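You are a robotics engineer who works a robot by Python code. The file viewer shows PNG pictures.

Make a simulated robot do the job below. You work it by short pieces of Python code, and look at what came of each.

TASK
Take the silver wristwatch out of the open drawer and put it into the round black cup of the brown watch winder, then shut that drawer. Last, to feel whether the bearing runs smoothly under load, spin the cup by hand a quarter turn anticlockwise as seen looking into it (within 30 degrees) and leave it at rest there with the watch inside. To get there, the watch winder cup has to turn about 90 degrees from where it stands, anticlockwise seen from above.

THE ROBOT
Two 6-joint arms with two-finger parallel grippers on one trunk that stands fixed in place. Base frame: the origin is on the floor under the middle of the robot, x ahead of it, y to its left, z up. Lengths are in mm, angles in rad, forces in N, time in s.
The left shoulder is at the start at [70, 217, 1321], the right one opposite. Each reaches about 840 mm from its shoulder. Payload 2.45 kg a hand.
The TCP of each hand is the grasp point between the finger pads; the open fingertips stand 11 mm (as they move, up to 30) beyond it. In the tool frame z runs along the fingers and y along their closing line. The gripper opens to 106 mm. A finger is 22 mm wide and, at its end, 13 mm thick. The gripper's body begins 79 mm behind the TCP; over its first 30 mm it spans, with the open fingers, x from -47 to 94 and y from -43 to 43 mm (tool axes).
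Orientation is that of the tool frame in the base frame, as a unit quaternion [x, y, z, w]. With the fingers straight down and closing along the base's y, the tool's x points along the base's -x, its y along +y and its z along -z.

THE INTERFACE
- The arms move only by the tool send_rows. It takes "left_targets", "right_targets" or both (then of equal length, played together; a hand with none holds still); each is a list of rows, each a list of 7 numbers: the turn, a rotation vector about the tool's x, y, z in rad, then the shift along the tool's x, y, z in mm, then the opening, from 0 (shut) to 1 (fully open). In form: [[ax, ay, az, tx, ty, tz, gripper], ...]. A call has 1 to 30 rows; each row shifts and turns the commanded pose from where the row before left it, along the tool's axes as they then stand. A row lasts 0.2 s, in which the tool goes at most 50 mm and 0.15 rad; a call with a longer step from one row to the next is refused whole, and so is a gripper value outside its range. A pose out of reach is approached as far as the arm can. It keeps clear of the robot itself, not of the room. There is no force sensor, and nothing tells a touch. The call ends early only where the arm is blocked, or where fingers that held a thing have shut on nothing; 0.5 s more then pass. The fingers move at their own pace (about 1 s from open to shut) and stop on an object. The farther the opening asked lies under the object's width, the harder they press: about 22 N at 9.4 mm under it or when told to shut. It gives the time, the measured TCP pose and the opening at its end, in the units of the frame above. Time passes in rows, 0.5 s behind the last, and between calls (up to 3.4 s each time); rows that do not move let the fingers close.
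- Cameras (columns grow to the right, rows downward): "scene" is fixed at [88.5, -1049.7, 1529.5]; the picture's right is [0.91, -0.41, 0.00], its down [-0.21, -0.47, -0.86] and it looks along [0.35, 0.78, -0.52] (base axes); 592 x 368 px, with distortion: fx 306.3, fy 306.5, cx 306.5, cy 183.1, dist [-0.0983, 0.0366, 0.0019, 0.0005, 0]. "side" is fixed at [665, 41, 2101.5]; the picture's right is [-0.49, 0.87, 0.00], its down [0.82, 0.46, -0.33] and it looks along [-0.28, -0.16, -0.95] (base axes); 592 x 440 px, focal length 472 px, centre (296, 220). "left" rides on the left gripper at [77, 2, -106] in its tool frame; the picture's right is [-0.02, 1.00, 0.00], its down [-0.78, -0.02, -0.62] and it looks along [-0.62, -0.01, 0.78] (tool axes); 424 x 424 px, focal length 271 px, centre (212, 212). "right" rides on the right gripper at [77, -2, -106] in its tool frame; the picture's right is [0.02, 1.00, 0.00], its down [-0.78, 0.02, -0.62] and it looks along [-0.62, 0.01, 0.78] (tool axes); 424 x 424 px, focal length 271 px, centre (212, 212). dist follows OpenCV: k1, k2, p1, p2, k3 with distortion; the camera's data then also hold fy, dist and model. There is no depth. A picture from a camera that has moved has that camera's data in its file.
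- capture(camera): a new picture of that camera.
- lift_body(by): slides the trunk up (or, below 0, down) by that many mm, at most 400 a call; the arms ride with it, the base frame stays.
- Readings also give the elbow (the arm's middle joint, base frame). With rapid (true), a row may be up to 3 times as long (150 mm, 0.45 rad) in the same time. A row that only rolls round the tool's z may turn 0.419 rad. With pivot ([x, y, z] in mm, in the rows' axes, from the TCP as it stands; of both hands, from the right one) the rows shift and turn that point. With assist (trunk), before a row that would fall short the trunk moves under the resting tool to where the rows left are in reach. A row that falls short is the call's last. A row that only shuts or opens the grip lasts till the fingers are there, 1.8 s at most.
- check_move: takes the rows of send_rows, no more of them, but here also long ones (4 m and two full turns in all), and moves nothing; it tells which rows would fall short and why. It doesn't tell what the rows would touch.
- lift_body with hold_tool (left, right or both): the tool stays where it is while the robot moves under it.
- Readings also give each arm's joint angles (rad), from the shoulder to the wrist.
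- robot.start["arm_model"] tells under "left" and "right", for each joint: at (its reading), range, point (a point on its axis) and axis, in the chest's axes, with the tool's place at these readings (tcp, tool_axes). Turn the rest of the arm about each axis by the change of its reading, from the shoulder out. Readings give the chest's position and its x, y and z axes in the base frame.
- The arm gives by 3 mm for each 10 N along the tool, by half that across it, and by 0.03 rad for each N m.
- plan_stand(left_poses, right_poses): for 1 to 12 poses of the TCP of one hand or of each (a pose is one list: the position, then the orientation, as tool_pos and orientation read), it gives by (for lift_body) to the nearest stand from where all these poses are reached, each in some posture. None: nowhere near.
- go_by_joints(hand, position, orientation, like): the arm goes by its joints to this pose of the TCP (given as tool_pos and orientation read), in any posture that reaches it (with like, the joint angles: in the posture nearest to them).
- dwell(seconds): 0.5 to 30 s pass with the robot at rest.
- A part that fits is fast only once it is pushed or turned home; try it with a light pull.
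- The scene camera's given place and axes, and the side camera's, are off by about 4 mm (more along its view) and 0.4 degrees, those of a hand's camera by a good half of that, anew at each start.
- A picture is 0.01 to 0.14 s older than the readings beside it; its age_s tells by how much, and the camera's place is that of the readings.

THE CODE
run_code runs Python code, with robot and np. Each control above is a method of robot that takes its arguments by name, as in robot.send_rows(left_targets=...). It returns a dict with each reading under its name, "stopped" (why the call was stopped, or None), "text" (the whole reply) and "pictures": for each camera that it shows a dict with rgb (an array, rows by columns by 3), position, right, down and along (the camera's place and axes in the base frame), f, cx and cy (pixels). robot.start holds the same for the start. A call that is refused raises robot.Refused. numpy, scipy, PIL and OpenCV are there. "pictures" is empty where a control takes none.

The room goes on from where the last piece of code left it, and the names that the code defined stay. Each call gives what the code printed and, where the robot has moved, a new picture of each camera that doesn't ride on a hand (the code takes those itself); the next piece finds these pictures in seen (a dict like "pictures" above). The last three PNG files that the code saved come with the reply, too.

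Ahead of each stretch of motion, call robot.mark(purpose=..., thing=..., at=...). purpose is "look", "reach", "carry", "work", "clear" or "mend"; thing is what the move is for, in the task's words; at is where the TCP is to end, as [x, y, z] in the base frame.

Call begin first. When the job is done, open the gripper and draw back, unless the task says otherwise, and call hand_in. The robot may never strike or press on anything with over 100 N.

Request:
begin()

```text
The code runs in /workdir/runs/start0.
clock: 0.0
left_tool_pos: [401.8, 336.7, 1310.1]
left_orientation: [0.0, 1.0, 0.0, 0.0]
left_finger_gap: 105.9
left_joint angles: [0.073, 2.555, 0.0, 1.911, 2.541, -1.36, 0.19]
left_elbow: [81.0, 380.1, 1572.1]
right_tool_pos: [390.0, -462.3, 1320.1]
right_orientation: [0.0, 1.0, -0.001, 0.0]
right_finger_gap: 106.0
right_joint angles: [0.194, 2.126, 0.0, 1.691, 2.142, -1.7, 0.103]
right_elbow: [67.4, -468.8, 1482.1]
trunk travel left (down, up): [-794.0, 146.0]
chest position: [2.5, -1.3, 1320.6]
chest axes: [[1.0, 0.0, -0.0019], [0.0, 1.0, 0.0005], [0.0019, -0.0005, 1.0]]
at 0 s; pictures: scene, side
```

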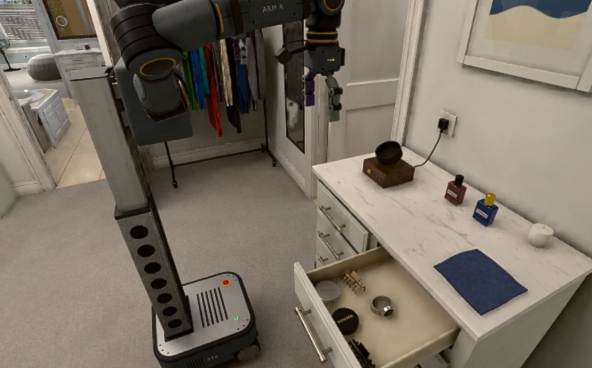

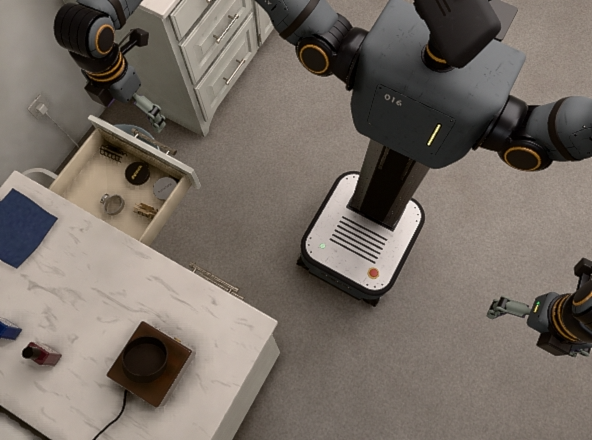

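```python
from PIL import Image
import cv2
print(robot.start.keys())
print(robot.start['arm_model'])
P={}
for c in ['scene','side','left','right']:
    r=robot.capture(camera=c)
    P[c]=r['pictures'][c]
    print(c,{k:v for k,v in P[c].items() if k!='rgb'})
def save(p,name,box=None,s=3):
    im=Image.fromarray(np.asarray(p['rgb']).astype(np.uint8))
    if box: im=im.crop(box)
    im=im.resize((int(im.width*s),int(im.height*s)),Image.LANCZOS); im.save(name)
save(P['scene'],'a.png',(280,120,592,368),4)
save(P['side'],'b.png',(0,90,300,440),3.5)
save(P['right'],'c.png',None,2)
```

```text
dict_keys(['stopped', 'text', 'clock', 'left_tool_pos', 'left_orientation', 'left_finger_gap', 'left_joint angles', 'left_elbow', 'right_tool_pos', 'right_orientation', 'right_finger_gap', 'right_joint angles', 'right_elbow', 'trunk travel left (down, up)', 'chest position', 'chest axes', 'pictures', 'arm_model'])
{'left': {'at': [0.07278, 2.55534, 0.0, 1.91079, 2.54172, -1.35979, 0.18972], 'range': [[-1.15192, 2.96706], [-0.40143, 2.56563], [0.0, 0.0], [0.03491, 2.51327], [-2.86234, 2.86234], [-2.00713, 0.95993], [-3.00197, 3.00197]], 'point': [[67.5, 148.3, 0.5], [67.5, 217.3, 0.5], [61.9, 266.8, 74.6], [78.5, 382.1, 249.8], [185.7, 378.5, 252.4], [396.4, 338.1, 207.1], [396.5, 338.0, 152.1]], 'axis': [[0.0, -1.0, 0.0005], [0.9972, 0.0, 0.0747], [0.0, 0.0, 0.0], [0.0413, 0.8327, -0.5522], [-0.9609, 0.1846, 0.2064], [-0.1887, -0.982, -0.0002], [-0.0031, 0.0004, 1.0]], 'slides': [False, False, False, False, False, False, False], 'tcp': [397.0, 338.0, -9.9], 'tool_axes': [[-1.0, 0.0, -0.0031], [0.0, 1.0, -0.0004], [0.0031, -0.0004, -1.0]]}, 'right': {'at': [0.19443, 2.12633, 0.0, 1.69105, 2.14204, -1.70013, 0.10315], 'range': [[-1.15192, 2.96706], [-0.40143, 2.56563], [0.0, 0.0], [0.03491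, 2.51327], [-2.86234, 2.86234], [-2.00713, 0.95993], [-3.00197, 3.00197]], 'point': [[67.5, -147.0, 0.6], [67.5, -216.0, 0.7], [58.3, -291.8, 46.9], [65.9, -468.8, 160.5], [168.1, -483.2, 190.0], [384.2, -460.9, 218.8], [384.4, -460.9, 163.8]], 'axis': [[0.0, -1.0, 0.0005], [-0.9808, -0.0001, -0.1951], [0.0, 0.0, 0.0], [-0.1657, 0.5278, 0.833], [0.986, 0.1019, 0.1316], [0.1026, -0.9947, 0.0017], [0.0028, -0.0014, -1.0]], 'slides': [False, False, False, False, False, False, False], 'tcp': [384.9, -461.2, 1.8], 'tool_axes': [[-1.0, 0.0003, -0.0028], [0.0004, 1.0, -0.0014], [0.0028, -0.0014, -1.0]]}}
scene {'position': array([   88.5, -1049.7,  1529.5]), 'right': array([ 0.9116, -0.411 ,  0.    ]), 'down': array([-0.2123, -0.471 , -0.8562]), 'along': array([ 0.3519,  0.7805, -0.5167]), 'f': 306.3, 'cx': 306.5, 'cy': 183.1, 'fy': 306.5, 'dist': array([-0.0983,  0.0366,  0.0019,  0.0005,  0.    ]), 'model': 'radial', 'age_s': 0.066}
side {'position': array([ 665. ,   41. , 2101.5]), 'right': array([-0.4882,  0.8727,  0.    ]), 'down': array([ 0.825 ,  0.4615, -0.326 ]), 'along': array([-0.2845, -0.1592, -0.9454]), 'f': 472.2, 'cx': 296.0, 'cy': 220.0, 'age_s': 0.085}
left {'position': array([ 325.6,  337.5, 1414.3]), 'right': array([ 0.022 ,  0.9998, -0.    ]), 'down': array([ 0.784 , -0.0172,  0.6204]), 'along': array([ 0.6202, -0.0137, -0.7842]), 'f': 271.1, 'cx': 212.0, 'cy': 212.0, 'age_s': 0.048}
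right {'position': array([ 312.4, -465.3, 1424.9]), 'right': array([-2.200e-02,  9.998e-01,  4.000e-04]), 'down': array([0.7837, 0.017 , 0.6209]), 'along': array([ 0.6207,  0.0141, -0.7839]), 'f': 271.1, 'cx': 212.0, 'cy': 212.0, 'age_s': 0.027}
at 0 s; pictures: a.png, b.png, c.png
```

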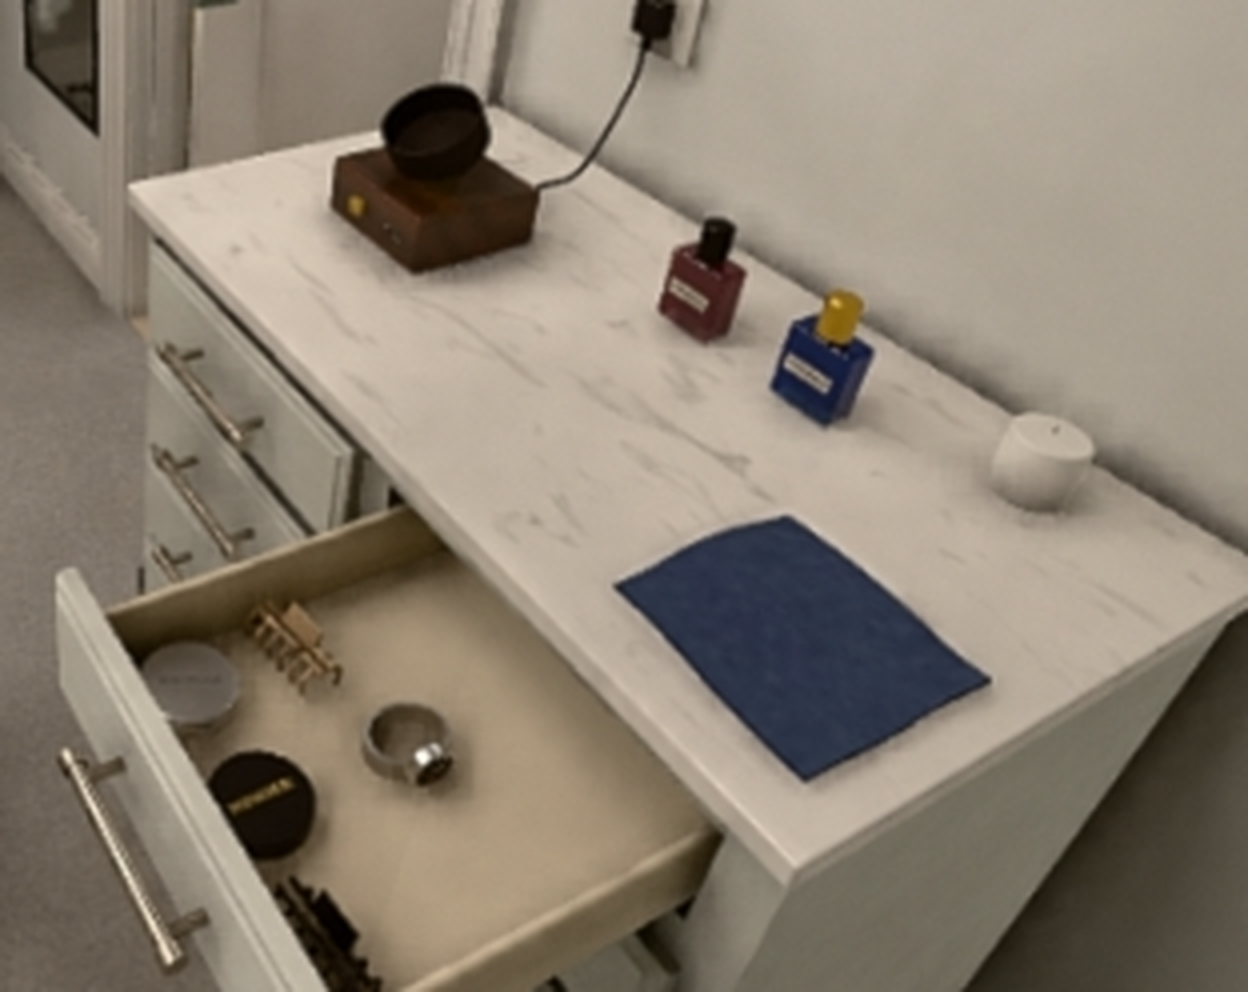

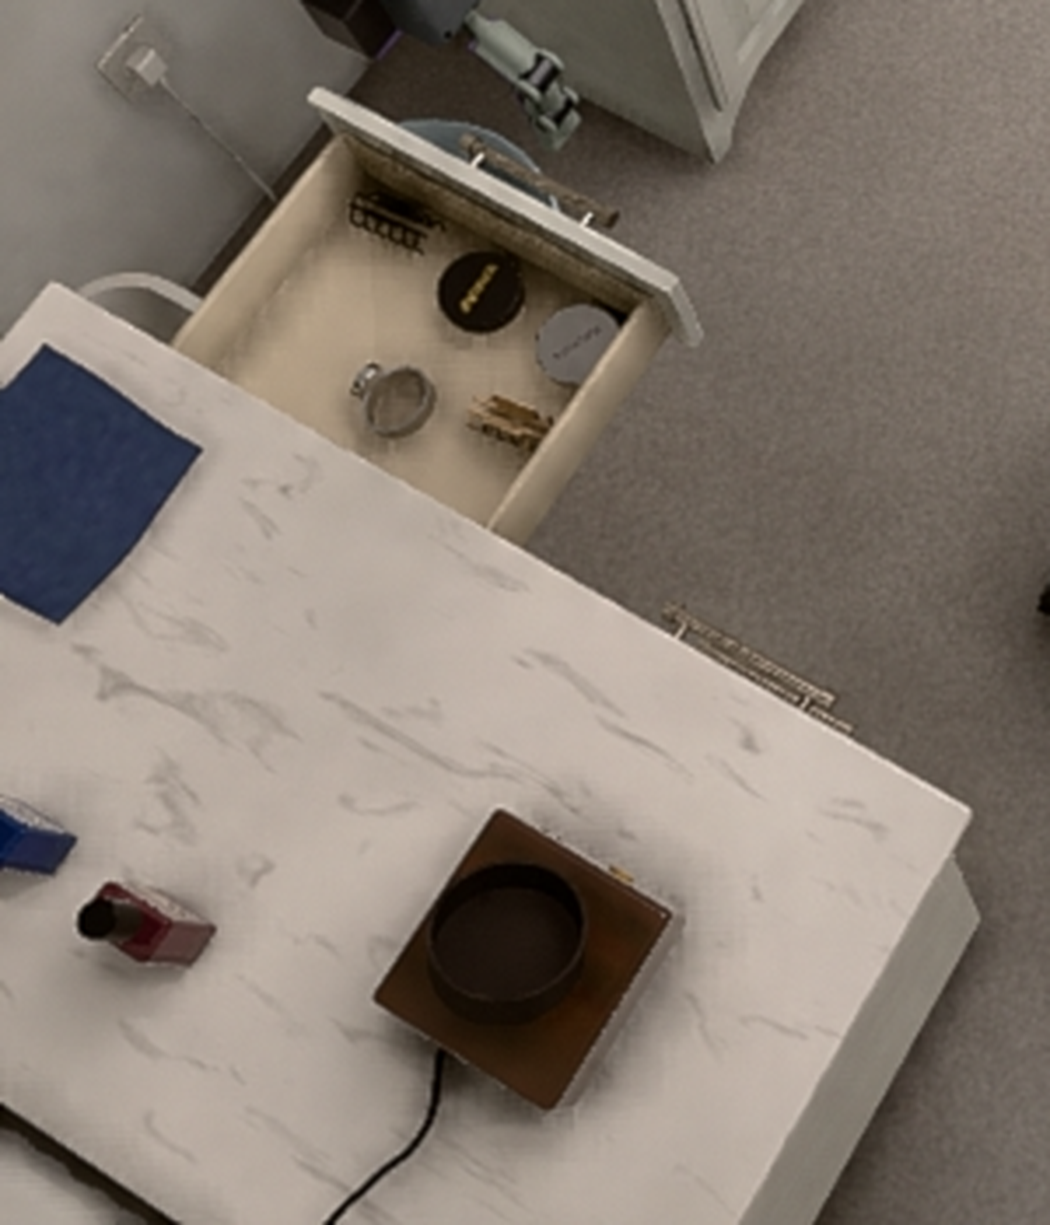

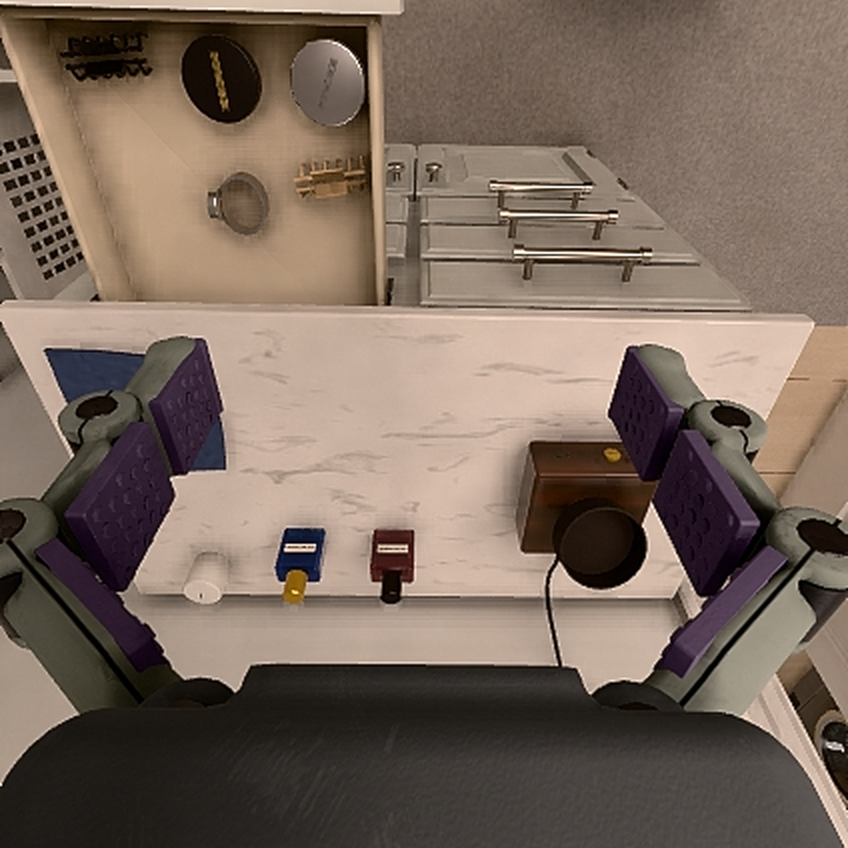

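```python
from scipy.spatial.transform import Rotation as R
from scipy.optimize import least_squares
from PIL import ImageDraw
def proj(p,X):
    X=np.atleast_2d(np.asarray(X,float)); d=X-p['position']
    z=d@p['along']; x=d@p['right']/z; y=d@p['down']/z
    if 'dist' in p:
        k1,k2,p1,p2,k3=p['dist']; r2=x*x+y*y; k=1+k1*r2+k2*r2**2+k3*r2**3
        x,y=x*k+2*p1*x*y+p2*(r2+2*x*x), y*k+p1*(r2+2*y*y)+2*p2*x*y
    return np.stack([p['cx']+p['f']*x,p['cy']+p.get('fy',p['f'])*y],1)
def ray(p,uv):
    x=(uv[0]-p['cx'])/p['f']; y=(uv[1]-p['cy'])/p.get('fy',p['f'])
    if 'dist' in p:
        x,y=cv2.undistortPoints(np.array([[[x,y]]],float),np.eye(3),np.array(p['dist']))[0,0]
    d=p['along']+x*p['right']+y*p['down']; return d/np.linalg.norm(d)
def tri(*obs):
    A=np.zeros((3,3));b=np.zeros(3)
    for p,uv in obs:
        d=ray(p,uv);M=np.eye(3)-np.outer(d,d);A+=M;b+=M@p['position']
    X=np.linalg.solve(A,b)
    return X.round(1),[ (proj(p,X)[0]-uv).round(1) for p,uv in obs]
def onz(p,uv,z):
    d=ray(p,uv); return p['position']+d*(z-p['position'][2])/d[2]
def crop(p,box,s,gamma=1,pts=None):
    a=np.asarray(p['rgb']).astype(float)/255
    im=Image.fromarray((np.clip(a,0,1)**gamma*255).astype(np.uint8)).crop(box)
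    im=im.resize((int(im.width*s),int(im.height*s)),Image.BICUBIC)
    if pts is not None:
        dr=ImageDraw.Draw(im)
        for u,v in proj(p,pts):
            x=(u-box[0])*s;y=(v-box[1])*s
            dr.ellipse([x-1,y-1,x+1,y+1],fill=(0,255,0))
    return im
def row(ims,name):
    W=sum(i.width for i in ims);H=max(i.height for i in ims)
    o=Image.new('RGB',(W,H));x=0
    for i in ims:o.paste(i,(x,0));x+=i.width
    o.save(name)
def avg(c,n=6):
    ps=[robot.capture(camera=c)['pictures'][c] for _ in range(n)]
    p=dict(ps[-1]);p['rgb']=np.mean([q['rgb'].astype(float) for q in ps],0);return p
P={c:avg(c) for c in ['scene','side','right']}
P0=P
row([crop(P['scene'],(355,280,405,330),10),crop(P['side'],(88,180,138,230),10),crop(P['right'],(95,77,145,127),10)],'a.png')
row([crop(P['scene'],(355,130,425,200),8,.5),crop(P['side'],(100,312,200,412),5.6,.5),crop(P['right'],(250,215,340,305),6.2,.5)],'b.png')
sc,sd,rh=P['scene'],P['side'],P['right']
print('top corner left',tri((sc,(280+130/4,120+188/4)),(sd,(971/3.5,90+813/3.5)),(rh,(813/2,320/2))))
print('top corner right',tri((sc,(280+797/4,120+868/4)),(sd,(52/3.5,90+284/3.5)),(rh,(2/2,306/2))))
print('watch',tri((sc,(280+406/4,120+742/4)),(sd,(398/3.5,90+401/3.5)),(rh,(243/2,203/2))))
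print('cup',tri((sc,(280+435/4,120+122/4)),(sd,(507/3.5,90+931/3.5)),(rh,(603/2,548/2))))
```

```text
top corner left (array([561.7, -66.3, 940.2]), [array([0.7, 1.5]), array([ 0.7, -1.7]), array([2.8, 2.4])])
top corner right (array([ 561.9, -874.6,  942.7]), [array([0.8, 0.7]), array([2.9, 0.6]), array([-2.4,  2. ])])
watch (array([ 493. , -654.8,  824.2]), [array([1.2, 0.3]), array([ 1.6, -0.7]), array([0. , 0.9])])
cup (array([ 770.7, -263.6, 1060.4]), [array([0.6, 1.2]), array([ 1.6, -1.3]), array([1.1, 2.5])])
at 0 s; pictures: a.png, b.png
```

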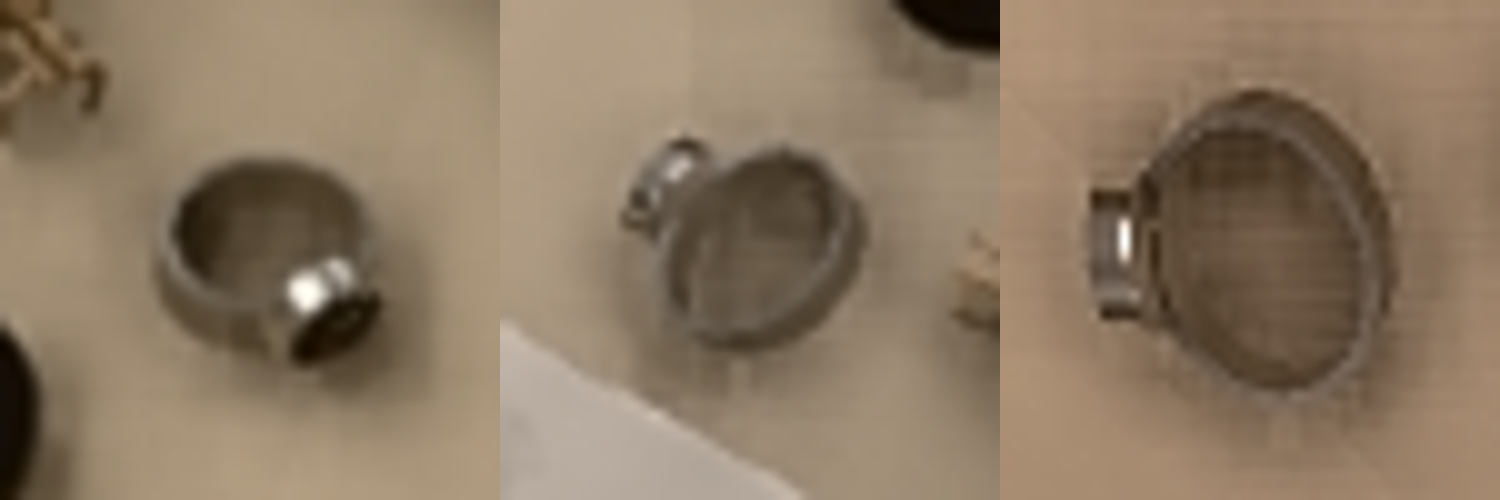

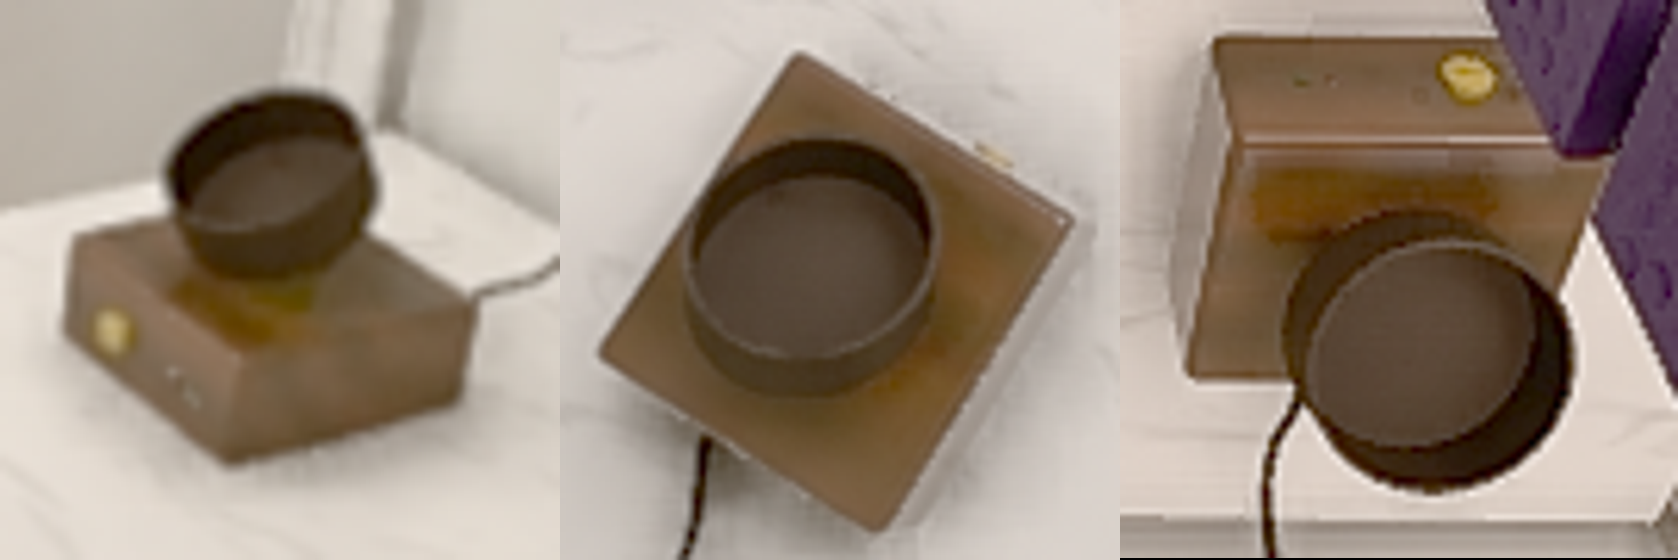

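```python
lh=avg('left');P0['left']=lh
save(lh,'c.png',None,2)
row([crop(sc,(368,135,410,177),18,.5),crop(sd,(115,330,175,390),12.6,.5)],'a.png')
row([crop(rh,(270,243,330,303),14,.5)],'b.png')
```

```text
at 0 s; pictures: c.png, a.png, b.png
```

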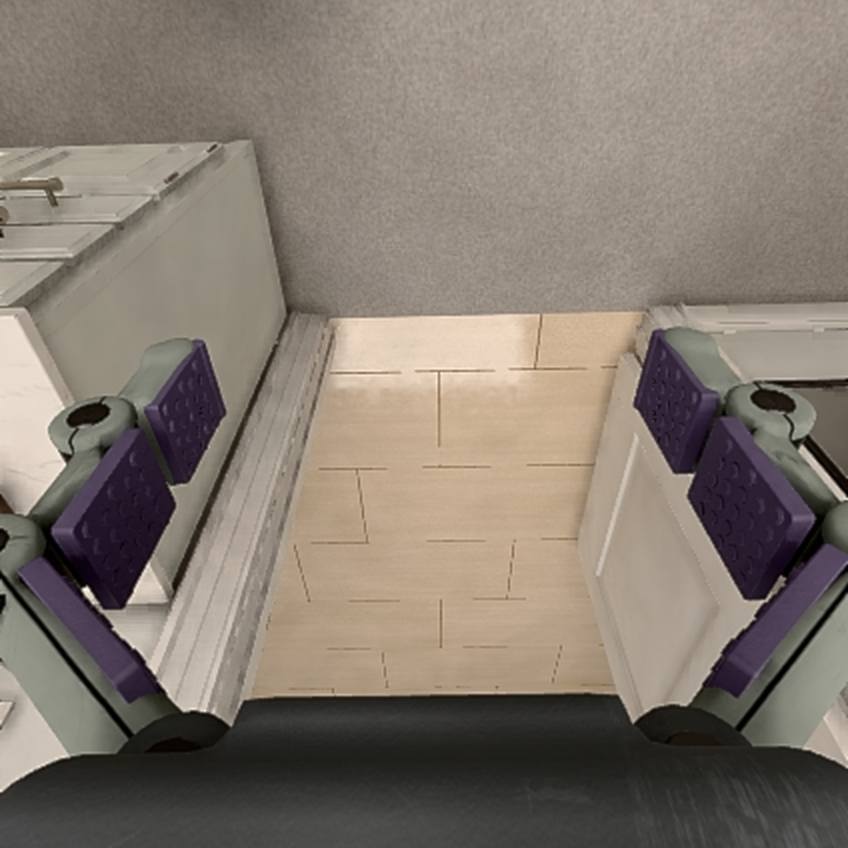

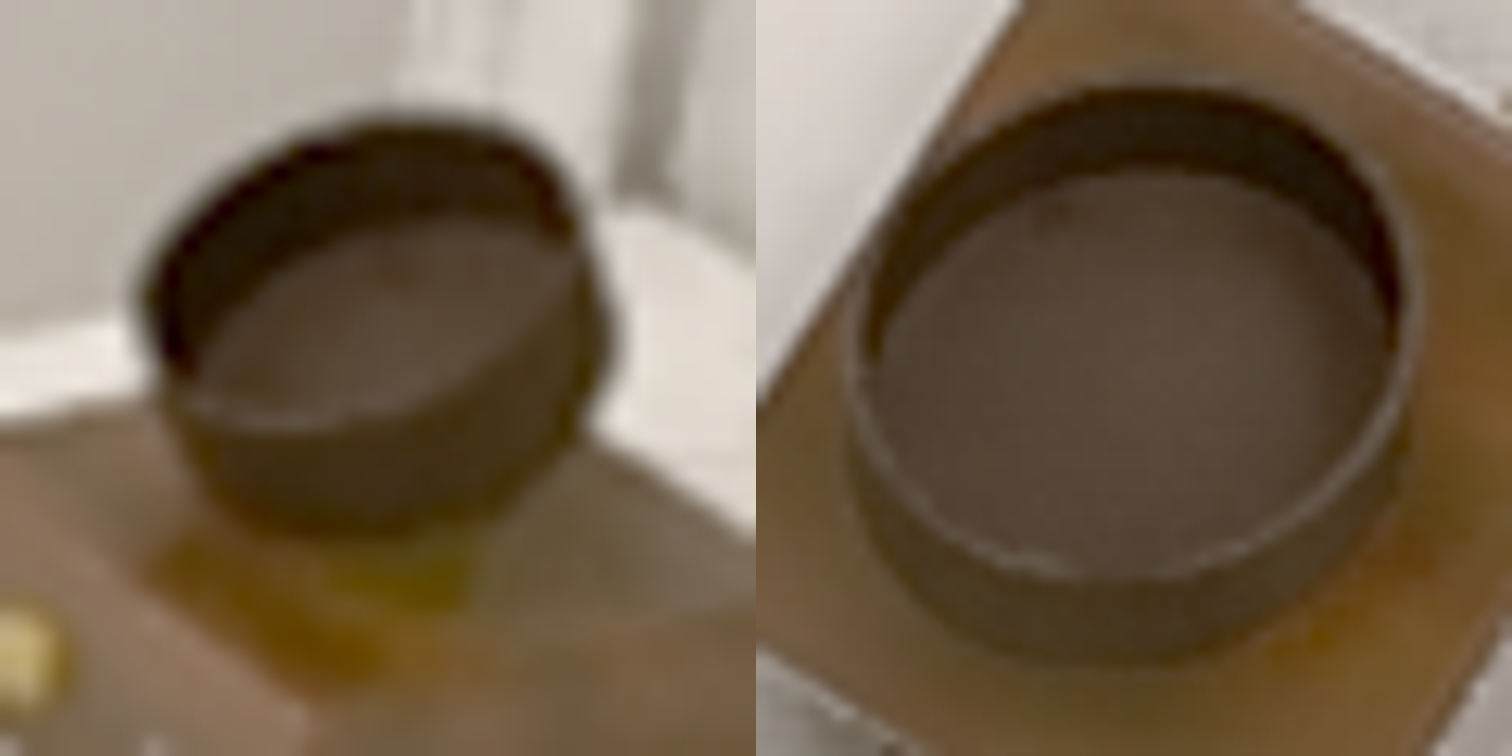

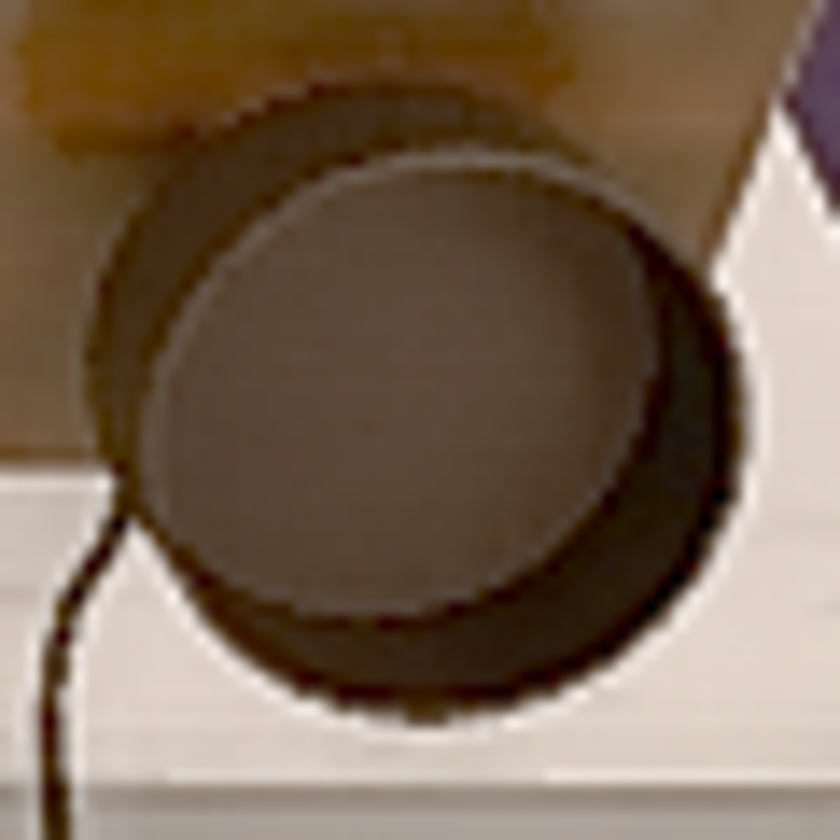

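```python
def A(x,y):return (280+x/4,120+y/4)
def B(x,y):return (x/3.5,90+y/3.5)
def C(x,y):return (x/2,y/2)
pts={
'w_tfr':{'scene':(385,174.75),'side':(142.7,321.3),'right':(269,237.3)},
'w_tbr':{'scene':(414.5,167.5),'side':(107.1,375),'right':(261.3,276)},
'w_tfl':{'scene':(364.4,159.4),'side':(192,351.1)},
'knob':{'scene':(369,171.6),'side':(177.7,339.5),'right':(306.1,227.1)},
'w_bfr':{'scene':(383.75,188.1),'right':(265.3,221.1)},
'powder':{'scene':A(262,797),'side':B(479,288),'right':C(219,80)},
'grey':{'scene':A(190,680),'side':B(578,345),'right':C(327,83)},
'cl1':{'scene':A(614,586),'side':B(203,449)},
'cl2':{'scene':A(806,779),'side':B(45,344),'right':C(45,349)},
'cl3':{'scene':A(788,515),'side':B(60,624),'right':C(225,469)},
'dfl':{'scene':A(68,572),'side':B(675,283),'right':C(402,6)},
'topL':{'scene':A(130,188),'side':B(971,813),'right':C(813,321),'left':C(24,310)},
'topR':{'scene':A(797,868),'side':B(52,284),'right':C(1,307)},
'watch':{'scene':(355+26.3,280+23.5),'side':(88+25.3,180+24.2),'right':(95+26.0,77+25.7)},
'redcap':{'scene':A(720,226),'side':B(96,920),'right':C(391,594)},
'hL':{'scene':A(66,752),'side':B(618,220)},
'hR':{'scene':A(174,965),'side':B(464,143)},
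}
rim={'scene':[(368+x/18,135+y/18) for x,y in [(145,300),(200,218),(290,150),(400,115),(500,125),(560,175),(575,240),(520,330),(430,395),(330,422),(240,420),(175,385)]],
'side':[(115+(x-756)/12.6,330+y/12.6) for x,y in [(855,350),(880,240),(960,140),(1060,92),(1160,78),(1280,108),(1370,185),(1410,290),(1390,400),(1310,500),(1190,565),(1070,572),(960,535),(885,455)]],
'right':[(270+x/14,243+y/14) for x,y in [(470,158),(350,175),(250,245),(175,350),(145,460),(200,600),(300,690),(430,712),(560,678),(670,590),(735,460),(725,330),(650,220),(560,172)]]}
def adj(p,v):
    q=dict(p);r=R.from_rotvec(v[3:6]);q['position']=p['position']+v[:3]
    for k in['right','down','along']:q[k]=r.apply(p[k])
    return q
def circ(c,n,r,N=180):
    n=n/np.linalg.norm(n);u=np.cross([0,1,0],n);u/=np.linalg.norm(u);w=np.cross(n,u)
    t=np.linspace(0,2*np.pi,N,endpoint=False)
    return c+r*(np.outer(np.cos(t),u)+np.outer(np.sin(t),w))
def dcurve(cv,uvs):
    out=[]
    a=cv;b=np.roll(cv,-1,0);ab=b-a
    for uv in uvs:
        t=np.clip(((uv-a)*ab).sum(1)/(ab*ab).sum(1),0,1);dv=uv-(a+t[:,None]*ab);d=np.linalg.norm(dv,axis=1);i=d.argmin()
        out.append(d[i]*np.sign(ab[i,0]*dv[i,1]-ab[i,1]*dv[i,0]))
    return np.array(out)
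cams=['scene','side','right','left'];names=list(pts)
X0=[tri(*[(P0[c],uv) for c,uv in pts[n].items()])[0] for n in names]
def res(v):
    Q={c:adj(P0[c],v[6*i:6*i+6]) for i,c in enumerate(cams)};r=[]
    for i,c in enumerate(cams):
        k=1 if i<2 else .6
        r+=list(v[6*i:6*i+3]/(3.5*k))+list(v[6*i+3:6*i+6]/(0.006*k))
    cc=v[24:27];n=np.array([v[27],v[28],1]);rad=v[29]
    for c in rim:r+=list(dcurve(proj(Q[c],circ(cc,n,rad)),np.array(rim[c]))/.6)
    X=v[30:].reshape(-1,3)
    for j,nm in enumerate(names):
        for c,uv in pts[nm].items():r+=list((proj(Q[c],X[j])[0]-uv)/.7)
    zs=np.array([X[names.index(n)][2] for n in['topL','topR','w_bfr']]);r+=list((zs-zs.mean())/1.5)
    return np.array(r)
v0=np.r_[np.zeros(24),770,-263,1060,-.4,0,48,np.ravel(X0)]
s=least_squares(res,v0,x_scale='jac');v=s.x
np.set_printoptions(suppress=True,precision=3,linewidth=150)
print(s.cost);print(v[:24].reshape(4,6))
n=np.array([v[27],v[28],1]);n/=np.linalg.norm(n);print('cup',v[24:27],n,np.degrees(np.arccos(n[2])),v[29])
for nm,x in zip(names,v[30:].reshape(-1,3)):print(nm,x.round(1))
camv={c:v[6*i:6*i+6] for i,c in enumerate(cams)}
Q={c:adj(P0[c],camv[c]) for c in cams}
cupc,cupn,cupr=v[24:27],n,v[29]
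pp=np.r_[circ(cupc,n,cupr,40),circ(cupc-n*36,n,cupr,40)]
row([crop(Q['scene'],(368,135,410,177),12,.5,pp),crop(Q['side'],(115,330,175,390),8.4,.5,pp),crop(Q['right'],(270,243,330,303),8.4,.5,pp)],'a.png')
```

```text
20.231124875858626
[[ 0.059 -3.851 -2.149 -0.006  0.005 -0.003]
 [-0.226  0.887 -2.711  0.004  0.002  0.002]
 [-1.129  1.346  0.943  0.002  0.001  0.   ]
 [ 1.189 -0.279  0.807 -0.001 -0.002  0.001]]
cup [ 772.287 -260.646 1052.924] [-0.477  0.025  0.879] 28.519244658276133 45.00351452963153
w_tfr [ 719.6 -327.6  994.5]
w_tbr [ 854.2 -327.2  993.7]
w_tfl [ 719.9 -192.   991.9]
knob [ 714.9 -240.6  964.9]
w_bfr [ 727.3 -324.9  931.4]
powder [ 379.  -656.2  816.1]
grey [ 379.7 -553.4  816. ]
cl1 [ 613.6 -689.8  937.9]
cl2 [ 606. -847.  939.]
cl3 [ 769.3 -694.9  940.3]
dfl [ 317.6 -480.7  886.8]
topL [562.8 -61.4 929.4]
topR [ 564.5 -879.3  930.3]
watch [ 494.6 -655.8  815.3]
redcap [ 894.9 -491.6 1031.4]
hL [ 272.6 -581.1  830.9]
hR [ 274.2 -737.9  830.6]
at 0 s; pictures: a.png
```

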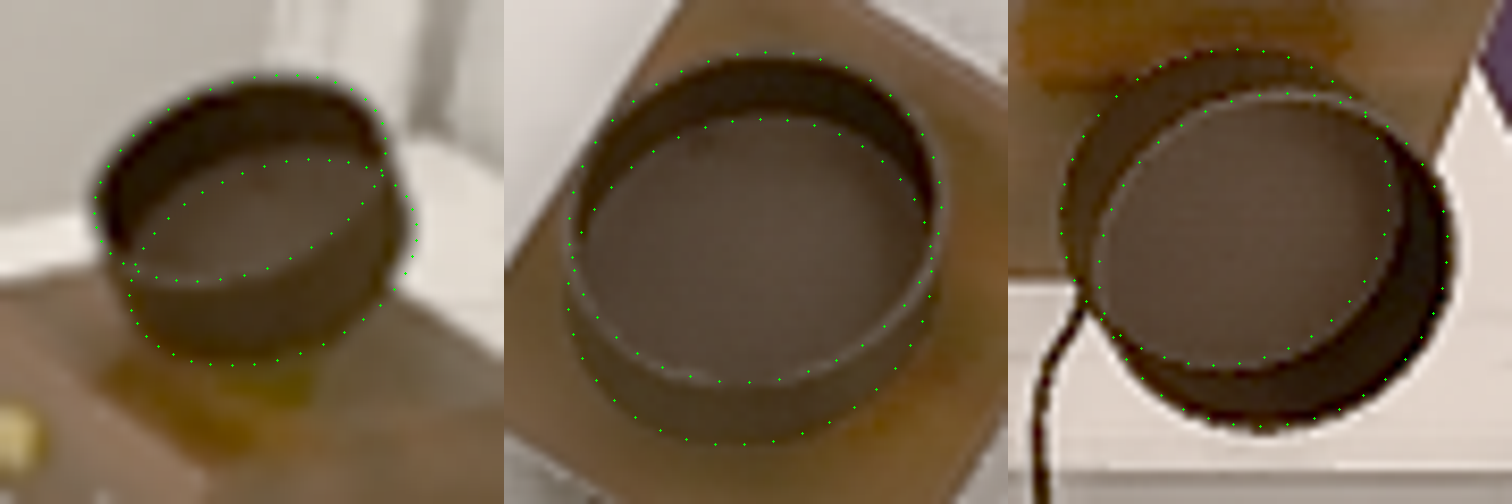

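```python
q=Q['right']
def W(x,y):return (95+(x-1000)/10,77+y/10)
for nm,uv,z in [('ring -x',W(1235,115),818),('ring +x',W(1285,400),818),('ring +y',W(1375,270),816),('ring -y',W(1145,240),820),('dial -x',W(1090,188),812),('dial +x',W(1095,320),812)]:
    print(nm,onz(q,uv,z).round(1))
print('dial',tri((Q['scene'],(355+33.3,280+32.6)),(Q['side'],(88+15.0,180+17.8)),(Q['right'],W(1092,254))))
st=robot.start
Rt=R.from_quat(st['right_orientation']);pt=np.array(st['right_tool_pos'])
def tool_on_x(p,uv,Rt,pt,x):
    o=Rt.inv().apply(p['position']-pt);d=Rt.inv().apply(ray(p,uv));return (o+d*(x-o[0])/d[0]).round(1)
for uv,x in [(C(205,340),11),(C(222,408),-11),(C(160,402),11),(C(97,406),11),(C(628,347),11),(C(609,412),-11),(C(667,411),11),(C(731,416),11)]:print(tool_on_x(rh,uv,Rt,pt,x))
# arm model
AM=st['arm_model']['right']
def fk(qj):
    Rr=R.identity();t=np.zeros(3)
    for i in range(7):
        ax=np.array(AM['axis'][i],float)
        if not ax.any():continue
        r=R.from_rotvec(ax/np.linalg.norm(ax)*(qj[i]-AM['at'][i]));p=np.array(AM['point'][i])
        t=t+Rr.apply(p-r.apply(p));Rr=Rr*r
    return Rr.apply(AM['tcp'])+t, Rr*R.from_matrix(np.array(AM['tool_axes']).T)
lo=np.array([r[0] for r in AM['range']]);hi=np.array([r[1] for r in AM['range']]);idx=[0,1,3,4,5,6]
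def ik(p,Rd,chz,q0):
    ch=np.array([2.5,-1.3,chz])
    def f(x):
        qq=np.zeros(7);qq[idx]=x;a,b=fk(qq);return np.r_[a+ch-p,200*(b*Rd.inv()).as_rotvec()]
    s=least_squares(f,np.clip(np.array(q0)[idx],lo[idx]+1e-4,hi[idx]-1e-4),bounds=(lo[idx],hi[idx]));qq=np.zeros(7);qq[idx]=s.x
    return qq,np.linalg.norm(s.fun)
Rdown=R.from_quat([0,1,0,0])
def ori(tilt,yaw=0,roll=0):
    return R.from_euler('z',yaw,degrees=True)*R.from_euler('y',-tilt,degrees=True)*R.from_euler('z',roll,degrees=True)*Rdown
poses=[('pick',[488,-685,832],ori(15)),('up',[470,-660,980],ori(20)),('overcup',[740,-285,1115],ori(43.5)),('place',[770,-285,1050],ori(43.5)),('push0',[270,-660,885],ori(45)),('push1',[550,-660,885],ori(45)),('spin0',[776,-261,1046],ori(28.5,0,-45)),('spin1',[776,-261,1046],ori(28.5,0,45))]
for chz in [1100,1150,1200]:
    qq=st['right_joint angles'];print(chz)
    for nm,p,o in poses:
        qq,e=ik(np.array(p),o,chz,qq);print(' ',nm,qq.round(2),round(e,1))
print(robot.plan_stand(right_poses=[list(p)+list(o.as_quat()) for _,p,o in poses])['text'])
row([crop(sc,(260,0,370,130),6,.7),crop(sd,(470,240,592,370),6,.7)],'a.png')
```

```text
ring -x [ 465.3 -655.7  818. ]
ring +x [ 525.1 -655.9  818. ]
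ring +y [ 497.  -631.9  816. ]
ring -y [ 490.5 -679.2  820. ]
dial -x [ 482.3 -691.6  812. ]
dial +x [ 510.3 -696.7  812. ]
dial (array([ 493.1, -690.4,  819.5]), [array([ 1., -0.]), array([ 0.5, -0.3]), array([ 0.4, -0.4])])
[ 11.  -54.4  10.7]
[-11.  -55.5  12.7]
[ 11.  -55.6 -14.8]
[ 11.  -67.6 -16.5]
[11.  48.6 11. ]
[-11.   49.8  13.7]
[ 11.   48.9 -15.1]
[ 11.   61.7 -16.4]
1100
  pick [ 0.69  1.04  0.    0.8   0.9  -1.55 -0.64] 0.0
  up [ 0.66  1.28  0.    1.13  1.17 -1.73 -0.43] 0.0
  overcup [ 1.28  0.15  0.    1.15  0.13 -1.68 -0.06] 0.0
  place [ 1.2   0.14  0.    1.06  0.13 -1.51 -0.07] 0.0
  push0 [-0.52  1.5   0.    0.34  2.86 -1.65 -1.54] 117.0
  push1 [-0.55  1.83  0.    1.14  2.69 -0.53 -0.91] 0.0
  spin0 [-0.43  2.57  0.    1.71  2.86 -0.15  0.53] 168.1
  spin1 [-0.55  2.57  0.    1.53  0.52  0.37  1.35] 158.8
1150
  pick [ 0.66  0.99  0.    0.72  0.89 -1.44 -0.69] 0.0
  up [ 0.39  1.36  0.    1.16  1.37 -1.53 -0.4 ] 0.0
  overcup [ 1.14  0.16  0.    1.24  0.15 -1.63 -0.05] 0.0
  place [ 1.09  0.15  0.    1.11  0.14 -1.45 -0.06] 0.0
  push0 [-0.54  1.42  0.    0.44  2.86 -1.51 -1.6 ] 108.9
  push1 [-0.69  1.84  0.    1.18  2.86 -0.4  -1.05] 10.9
  spin0 [-0.5   2.57  0.    1.72  2.86 -0.09  0.52] 165.9
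  spin1 [-0.63  2.57  0.    1.53  0.66  0.34  1.19] 155.8
1200
  pick [ 0.69  0.92  0.    0.56  0.84 -1.33 -0.77] 0.0
  up [ 0.21  1.38  0.    1.17  1.45 -1.37 -0.4 ] 0.0
  overcup [ 1.02  0.16  0.    1.3   0.16 -1.57 -0.04] 0.0
  place [ 0.98  0.15  0.    1.13  0.15 -1.37 -0.06] 0.0
  push0 [-0.57  1.35  0.    0.53  2.86 -1.36 -1.65] 96.9
  push1 [ 0.22  1.09  0.    0.99  1.53 -0.85 -0.7 ] 0.0
  spin0 [ 1.28  0.08  0.    0.67  0.06 -1.45  0.72] 0.0
  spin1 [ 1.28  0.08  0.    0.67  0.06 -1.46 -0.85] 0.0
by: None
at 0 s; pictures: scene, side, a.png
```

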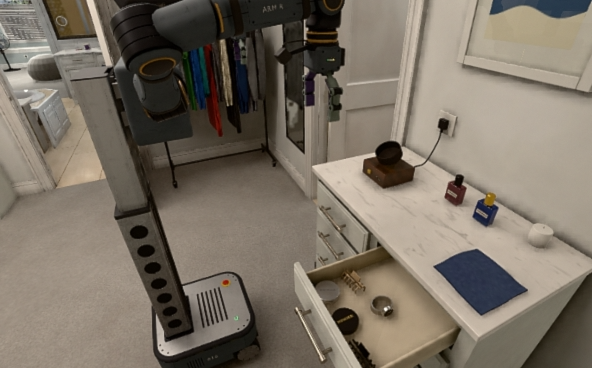

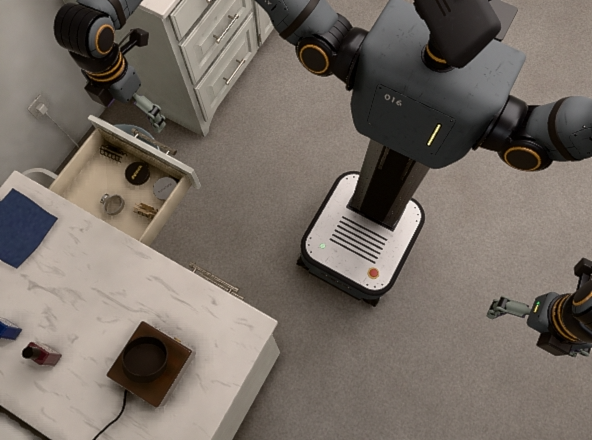

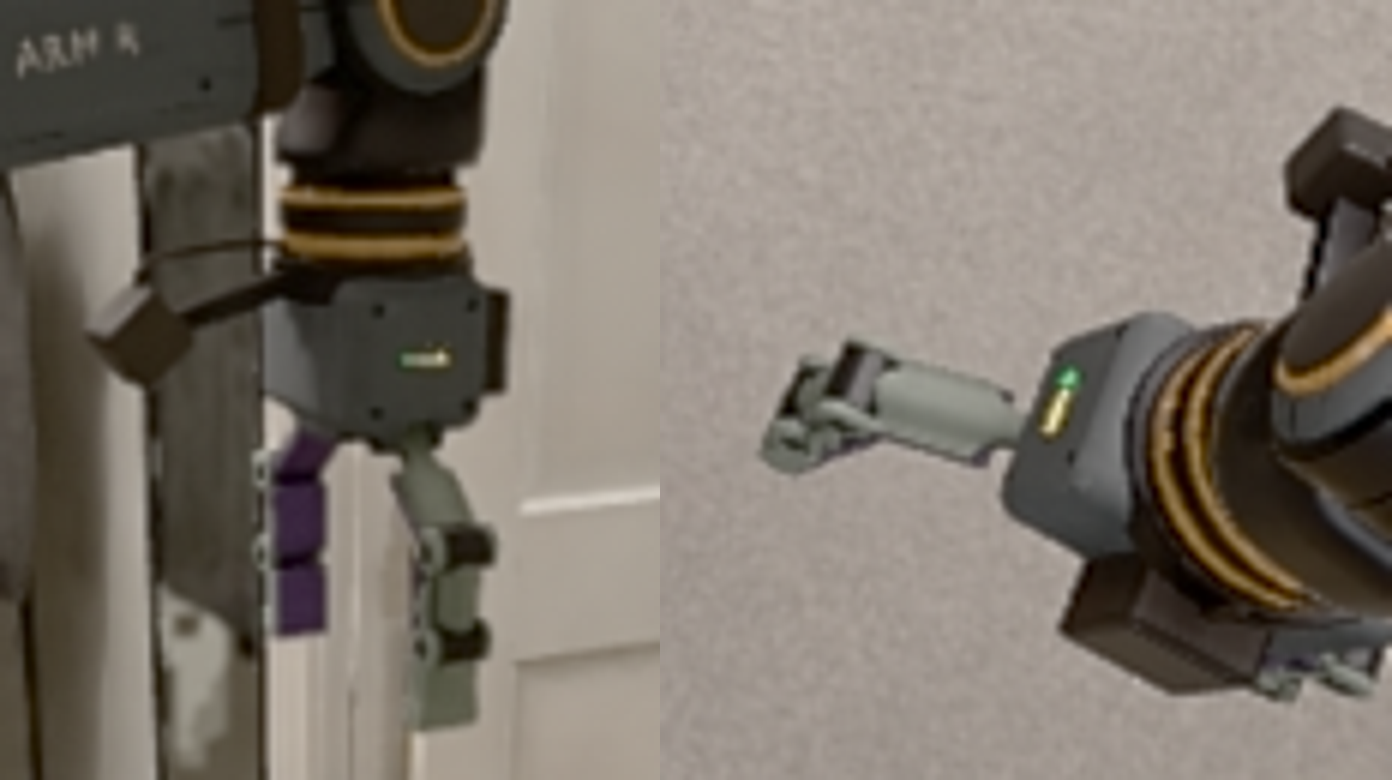

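```python
qpick=np.array([0.66,0.99,0,0.72,0.89,-1.44,-0.69]);qcup=np.array([1.28,.08,0,.67,.06,-1.45,0])
for chz in [1150,1180]:
    for tilt,yaw in [(10,0),(20,0),(30,0)]:
        qq=qpick
        for x in [520,400,300,230]:
            qq,e=ik(np.array([x,-650,848]),ori(tilt,yaw),chz,qq);print(chz,tilt,yaw,x,qq.round(2),round(e,1))
    for p in [[776,-261,1046],[745,-260,1105]]:print('spin',ik(np.array(p),ori(28.5,0,-45),chz,qcup))
    for t in [8,10,12,15]:print('pick',t,ik(np.array([488,-687,832]),ori(t,-8),chz,qpick))
poses=[('pick',[488,-685,832],ori(15)),('up',[470,-660,980],ori(20)),('overcup',[740,-285,1115],ori(43.5)),('place',[770,-285,1050],ori(43.5)),('push0',[230,-650,848],ori(15)),('push1',[520,-650,848],ori(25)),('spin0',[776,-261,1046],ori(28.5,0,-45)),('spin1',[776,-261,1046],ori(28.5,0,45))]
print(robot.plan_stand(right_poses=[list(p)+list(o.as_quat()) for _,p,o in poses])['text'])
```

```text
1150 10 0 520 [ 0.84  0.87  0.    0.68  0.65 -1.56 -0.63] 0.0
1150 10 0 400 [-0.29  1.57  0.    1.2   1.75 -1.19 -0.41] 11.7
1150 10 0 300 [-0.37  1.57  0.    1.    1.91 -1.37 -0.65] 67.6
1150 10 0 230 [-0.53  1.57  0.    0.77  2.15 -1.47 -0.95] 98.5
1150 20 0 520 [ 0.55  1.    0.    0.92  0.99 -1.41 -0.54] 0.0
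1150 20 0 400 [-0.33  1.57  0.    1.14  1.91 -1.08 -0.54] 32.5
1150 20 0 300 [-0.46  1.57  0.    0.87  2.19 -1.29 -0.9 ] 84.4
1150 20 0 230 [-0.77  1.57  0.    0.62  2.63 -1.42 -1.28] 108.5
1150 30 0 520 [ 0.26  1.14  0.    1.08  1.31 -1.14 -0.49] 0.0
1150 30 0 400 [-0.41  1.57  0.    1.06  2.18 -0.97 -0.77] 50.2
1150 30 0 300 [-0.68  1.57  0.    0.74  2.68 -1.24 -1.26] 95.2
1150 30 0 230 [-0.81  1.49  0.    0.54  2.86 -1.44 -1.5 ] 111.9
spin (array([ 1.401,  0.075,  0.   ,  0.594,  0.047, -1.501,  0.723]), np.float64(7.262389474929142e-13))
spin (array([ 1.384,  0.08 ,  0.   ,  0.831,  0.051, -1.721,  0.731]), np.float64(4.136982611165877e-12))
pick 8 (array([ 0.893,  0.902,  0.   ,  0.512,  0.595, -1.501, -0.616]), np.float64(7.802050145460715e-13))
pick 10 (array([ 0.802,  0.929,  0.   ,  0.604,  0.687, -1.492, -0.583]), np.float64(1.7641071056281997e-12))
pick 12 (array([ 0.723,  0.956,  0.   ,  0.678,  0.77 , -1.472, -0.554]), np.float64(3.502813802251876e-13))
pick 15 (array([ 0.615,  0.997,  0.   ,  0.768,  0.886, -1.426, -0.515]), np.float64(5.376499917896654e-13))
1180 10 0 520 [ 0.83  0.84  0.    0.61  0.64 -1.49 -0.66] 0.0
1180 10 0 400 [-0.38  1.57  0.    1.22  1.78 -1.07 -0.41] 5.4
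1180 10 0 300 [-0.48  1.57  0.    1.03  1.97 -1.24 -0.66] 60.9
1180 10 0 230 [-0.66  1.57  0.    0.82  2.25 -1.33 -0.96] 91.1
1180 20 0 520 [ 0.54  0.96  0.    0.87  0.97 -1.35 -0.57] 0.0
1180 20 0 400 [-0.43  1.57  0.    1.16  1.96 -0.95 -0.56] 25.4
1180 20 0 300 [-0.59  1.57  0.    0.91  2.3  -1.16 -0.94] 77.0
1180 20 0 230 [-0.92  1.57  0.    0.69  2.77 -1.29 -1.34] 100.4
1180 30 0 520 [ 0.27  1.08  0.    1.02  1.27 -1.11 -0.54] 0.0
1180 30 0 400 [-0.53  1.57  0.    1.09  2.27 -0.83 -0.82] 41.8
1180 30 0 300 [-0.82  1.57  0.    0.8   2.83 -1.1  -1.35] 86.2
1180 30 0 230 [-0.83  1.46  0.    0.63  2.86 -1.32 -1.52] 103.5
spin (array([ 1.324,  0.076,  0.   ,  0.647,  0.052, -1.477,  0.724]), np.float64(1.6684380491128997e-13))
spin (array([ 1.3  ,  0.082,  0.   ,  0.896,  0.058, -1.702,  0.734]), np.float64(1.1318718141377455e-12))
pick 8 (array([ 0.951,  0.868,  0.   ,  0.36 ,  0.546, -1.398, -0.668]), np.float64(2.5242691753023303e-13))
pick 10 (array([ 0.826,  0.896,  0.   ,  0.499,  0.658, -1.41 , -0.625]), np.float64(4.927388861918901e-13))
pick 12 (array([ 0.736,  0.921,  0.   ,  0.59 ,  0.747, -1.399, -0.593]), np.float64(6.838608553960085e-13))
pick 15 (array([ 0.621,  0.958,  0.   ,  0.693,  0.864, -1.361, -0.554]), np.float64(5.258052344272398e-13))
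by: None
at 0 s; pictures: scene, side
```

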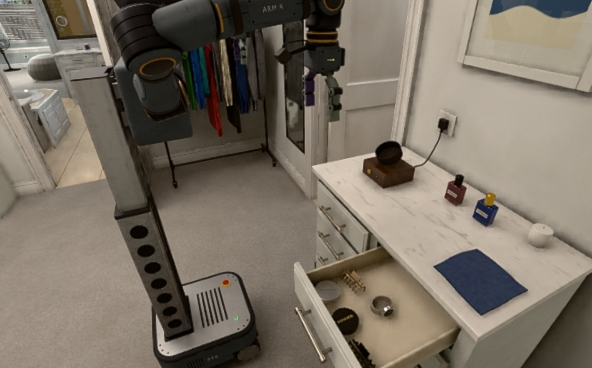

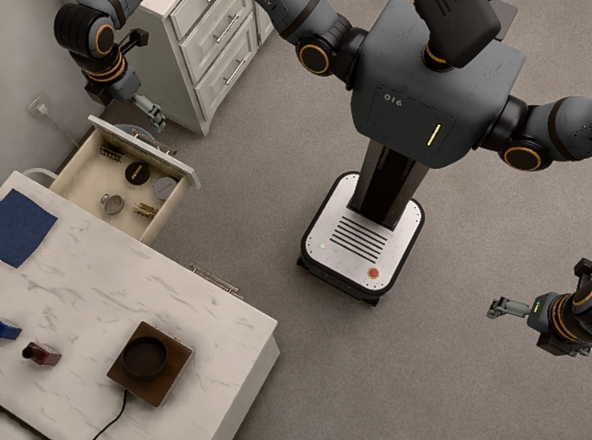

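```python
def wori(tilt,yaw,lean):
    return R.from_euler('z',yaw,degrees=True)*R.from_euler('x',-lean,degrees=True)*R.from_euler('y',-tilt,degrees=True)*Rdown
o=wori(13,0,5);print(o.as_matrix())
pre=np.array([494,-685,815])-140*o.apply([0,0,1]);hi_=pre+[0,0,150]
ql,e=ik(hi_,o,1320.6,qpick);print(pre,ql,e)
assert e<1 and ql[1]<1.5
views=[]
def snap(n=4):
    r=robot.capture(camera='right');p=avg('right',n)
    p['tp']=np.array(r['right_tool_pos']);p['tR']=R.from_quat(r['right_orientation']);p['gap']=r['right_finger_gap'];views.append(p);return p
rh['tp']=pt;rh['tR']=Rt;rh['gap']=106;views.append(rh)
robot.mark(purpose='reach',thing='silver wristwatch',at=[float(x) for x in pre])
r=robot.go_by_joints(hand='right',position=[float(x) for x in hi_],orientation=[float(x) for x in o.as_quat()],like=[float(x) for x in ql]);print(r['text'])
p1=snap()
assert r['stopped'] is None and np.linalg.norm(np.array(r['right_tool_pos'])-hi_)<10
r=robot.lift_body(by=-150);print(r['text'])
p2=snap()
save(p1,'a.png',None,2);save(p2,'b.png',None,2.5)
```

```text
[[-0.974  0.     0.225]
 [-0.02   0.996 -0.085]
 [-0.224 -0.087 -0.971]]
[ 462.507 -673.111  950.893] [ 0.432  1.233  0.     1.124  1.103 -1.581 -0.442] 1.1564606567875934e-13
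clock: 2.3
left_tool_pos: [402.2, 335.0, 1308.0]
left_orientation: [0.0, 1.0, 0.001, -0.001]
left_finger_gap: 105.9
left_joint angles: [0.073, 2.555, 0.0, 1.911, 2.541, -1.36, 0.19]
left_elbow: [81.0, 380.1, 1572.1]
right_tool_pos: [463.7, -674.1, 1099.4]
right_orientation: [-0.005, 0.993, -0.042, 0.114]
right_finger_gap: 106.0
right_joint angles: [0.431, 1.239, 0.0, 1.124, 1.108, -1.578, -0.442]
right_elbow: [137.1, -496.0, 1246.8]
trunk travel left (down, up): [-794.0, 146.0]
chest position: [4.2, -1.2, 1321.1]
chest axes: [[1.0, 0.0, -0.0021], [0.0, 1.0, 0.001], [0.0021, -0.001, 1.0]]
Traceback (most recent call last):
  File "code7", line 15, in <module>
    p1=snap()
  File "code7", line 11, in snap
    p['tp']=np.array(r['right_tool_pos']);p['tR']=R.from_quat(r['right_orientation']);p['gap']=r['right_finger_gap'];views.append(p);return p
                     ~^^^^^^^^^^^^^^^^^^
KeyError: 'right_tool_pos'
at 2 s; pictures: scene, side
```

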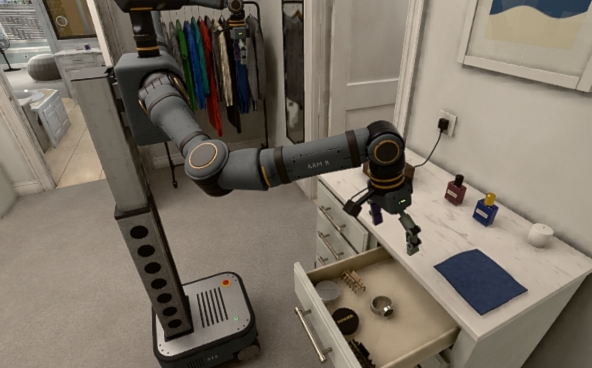

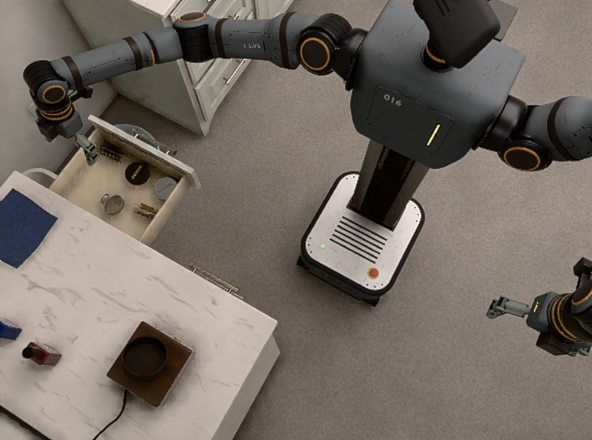

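```python
last=r
def snap(n=4):
    p=avg('right',n)
    p['tp']=np.array(last['right_tool_pos']);p['tR']=R.from_quat(last['right_orientation']);p['gap']=last['right_finger_gap'];views.append(p);return p
def show(r):print(r['stopped'],r['clock'],r['right_tool_pos'],r['right_orientation'],'gap',r['right_finger_gap'],r['right_joint angles'],r['chest position'])
p1=snap()
last=robot.lift_body(by=-150);show(last)
p2=snap()
save(p1,'a.png',None,2);save(p2,'b.png',None,2.5)
```

```text
None 4.8 [463.4, -673.7, 949.5] [-0.004, 0.993, -0.044, 0.112] gap 106.0 [0.429, 1.239, 0.0, 1.127, 1.108, -1.578, -0.438] [2.1, -1.7, 1169.2]
at 5 s; pictures: scene, side, a.png, b.png
```

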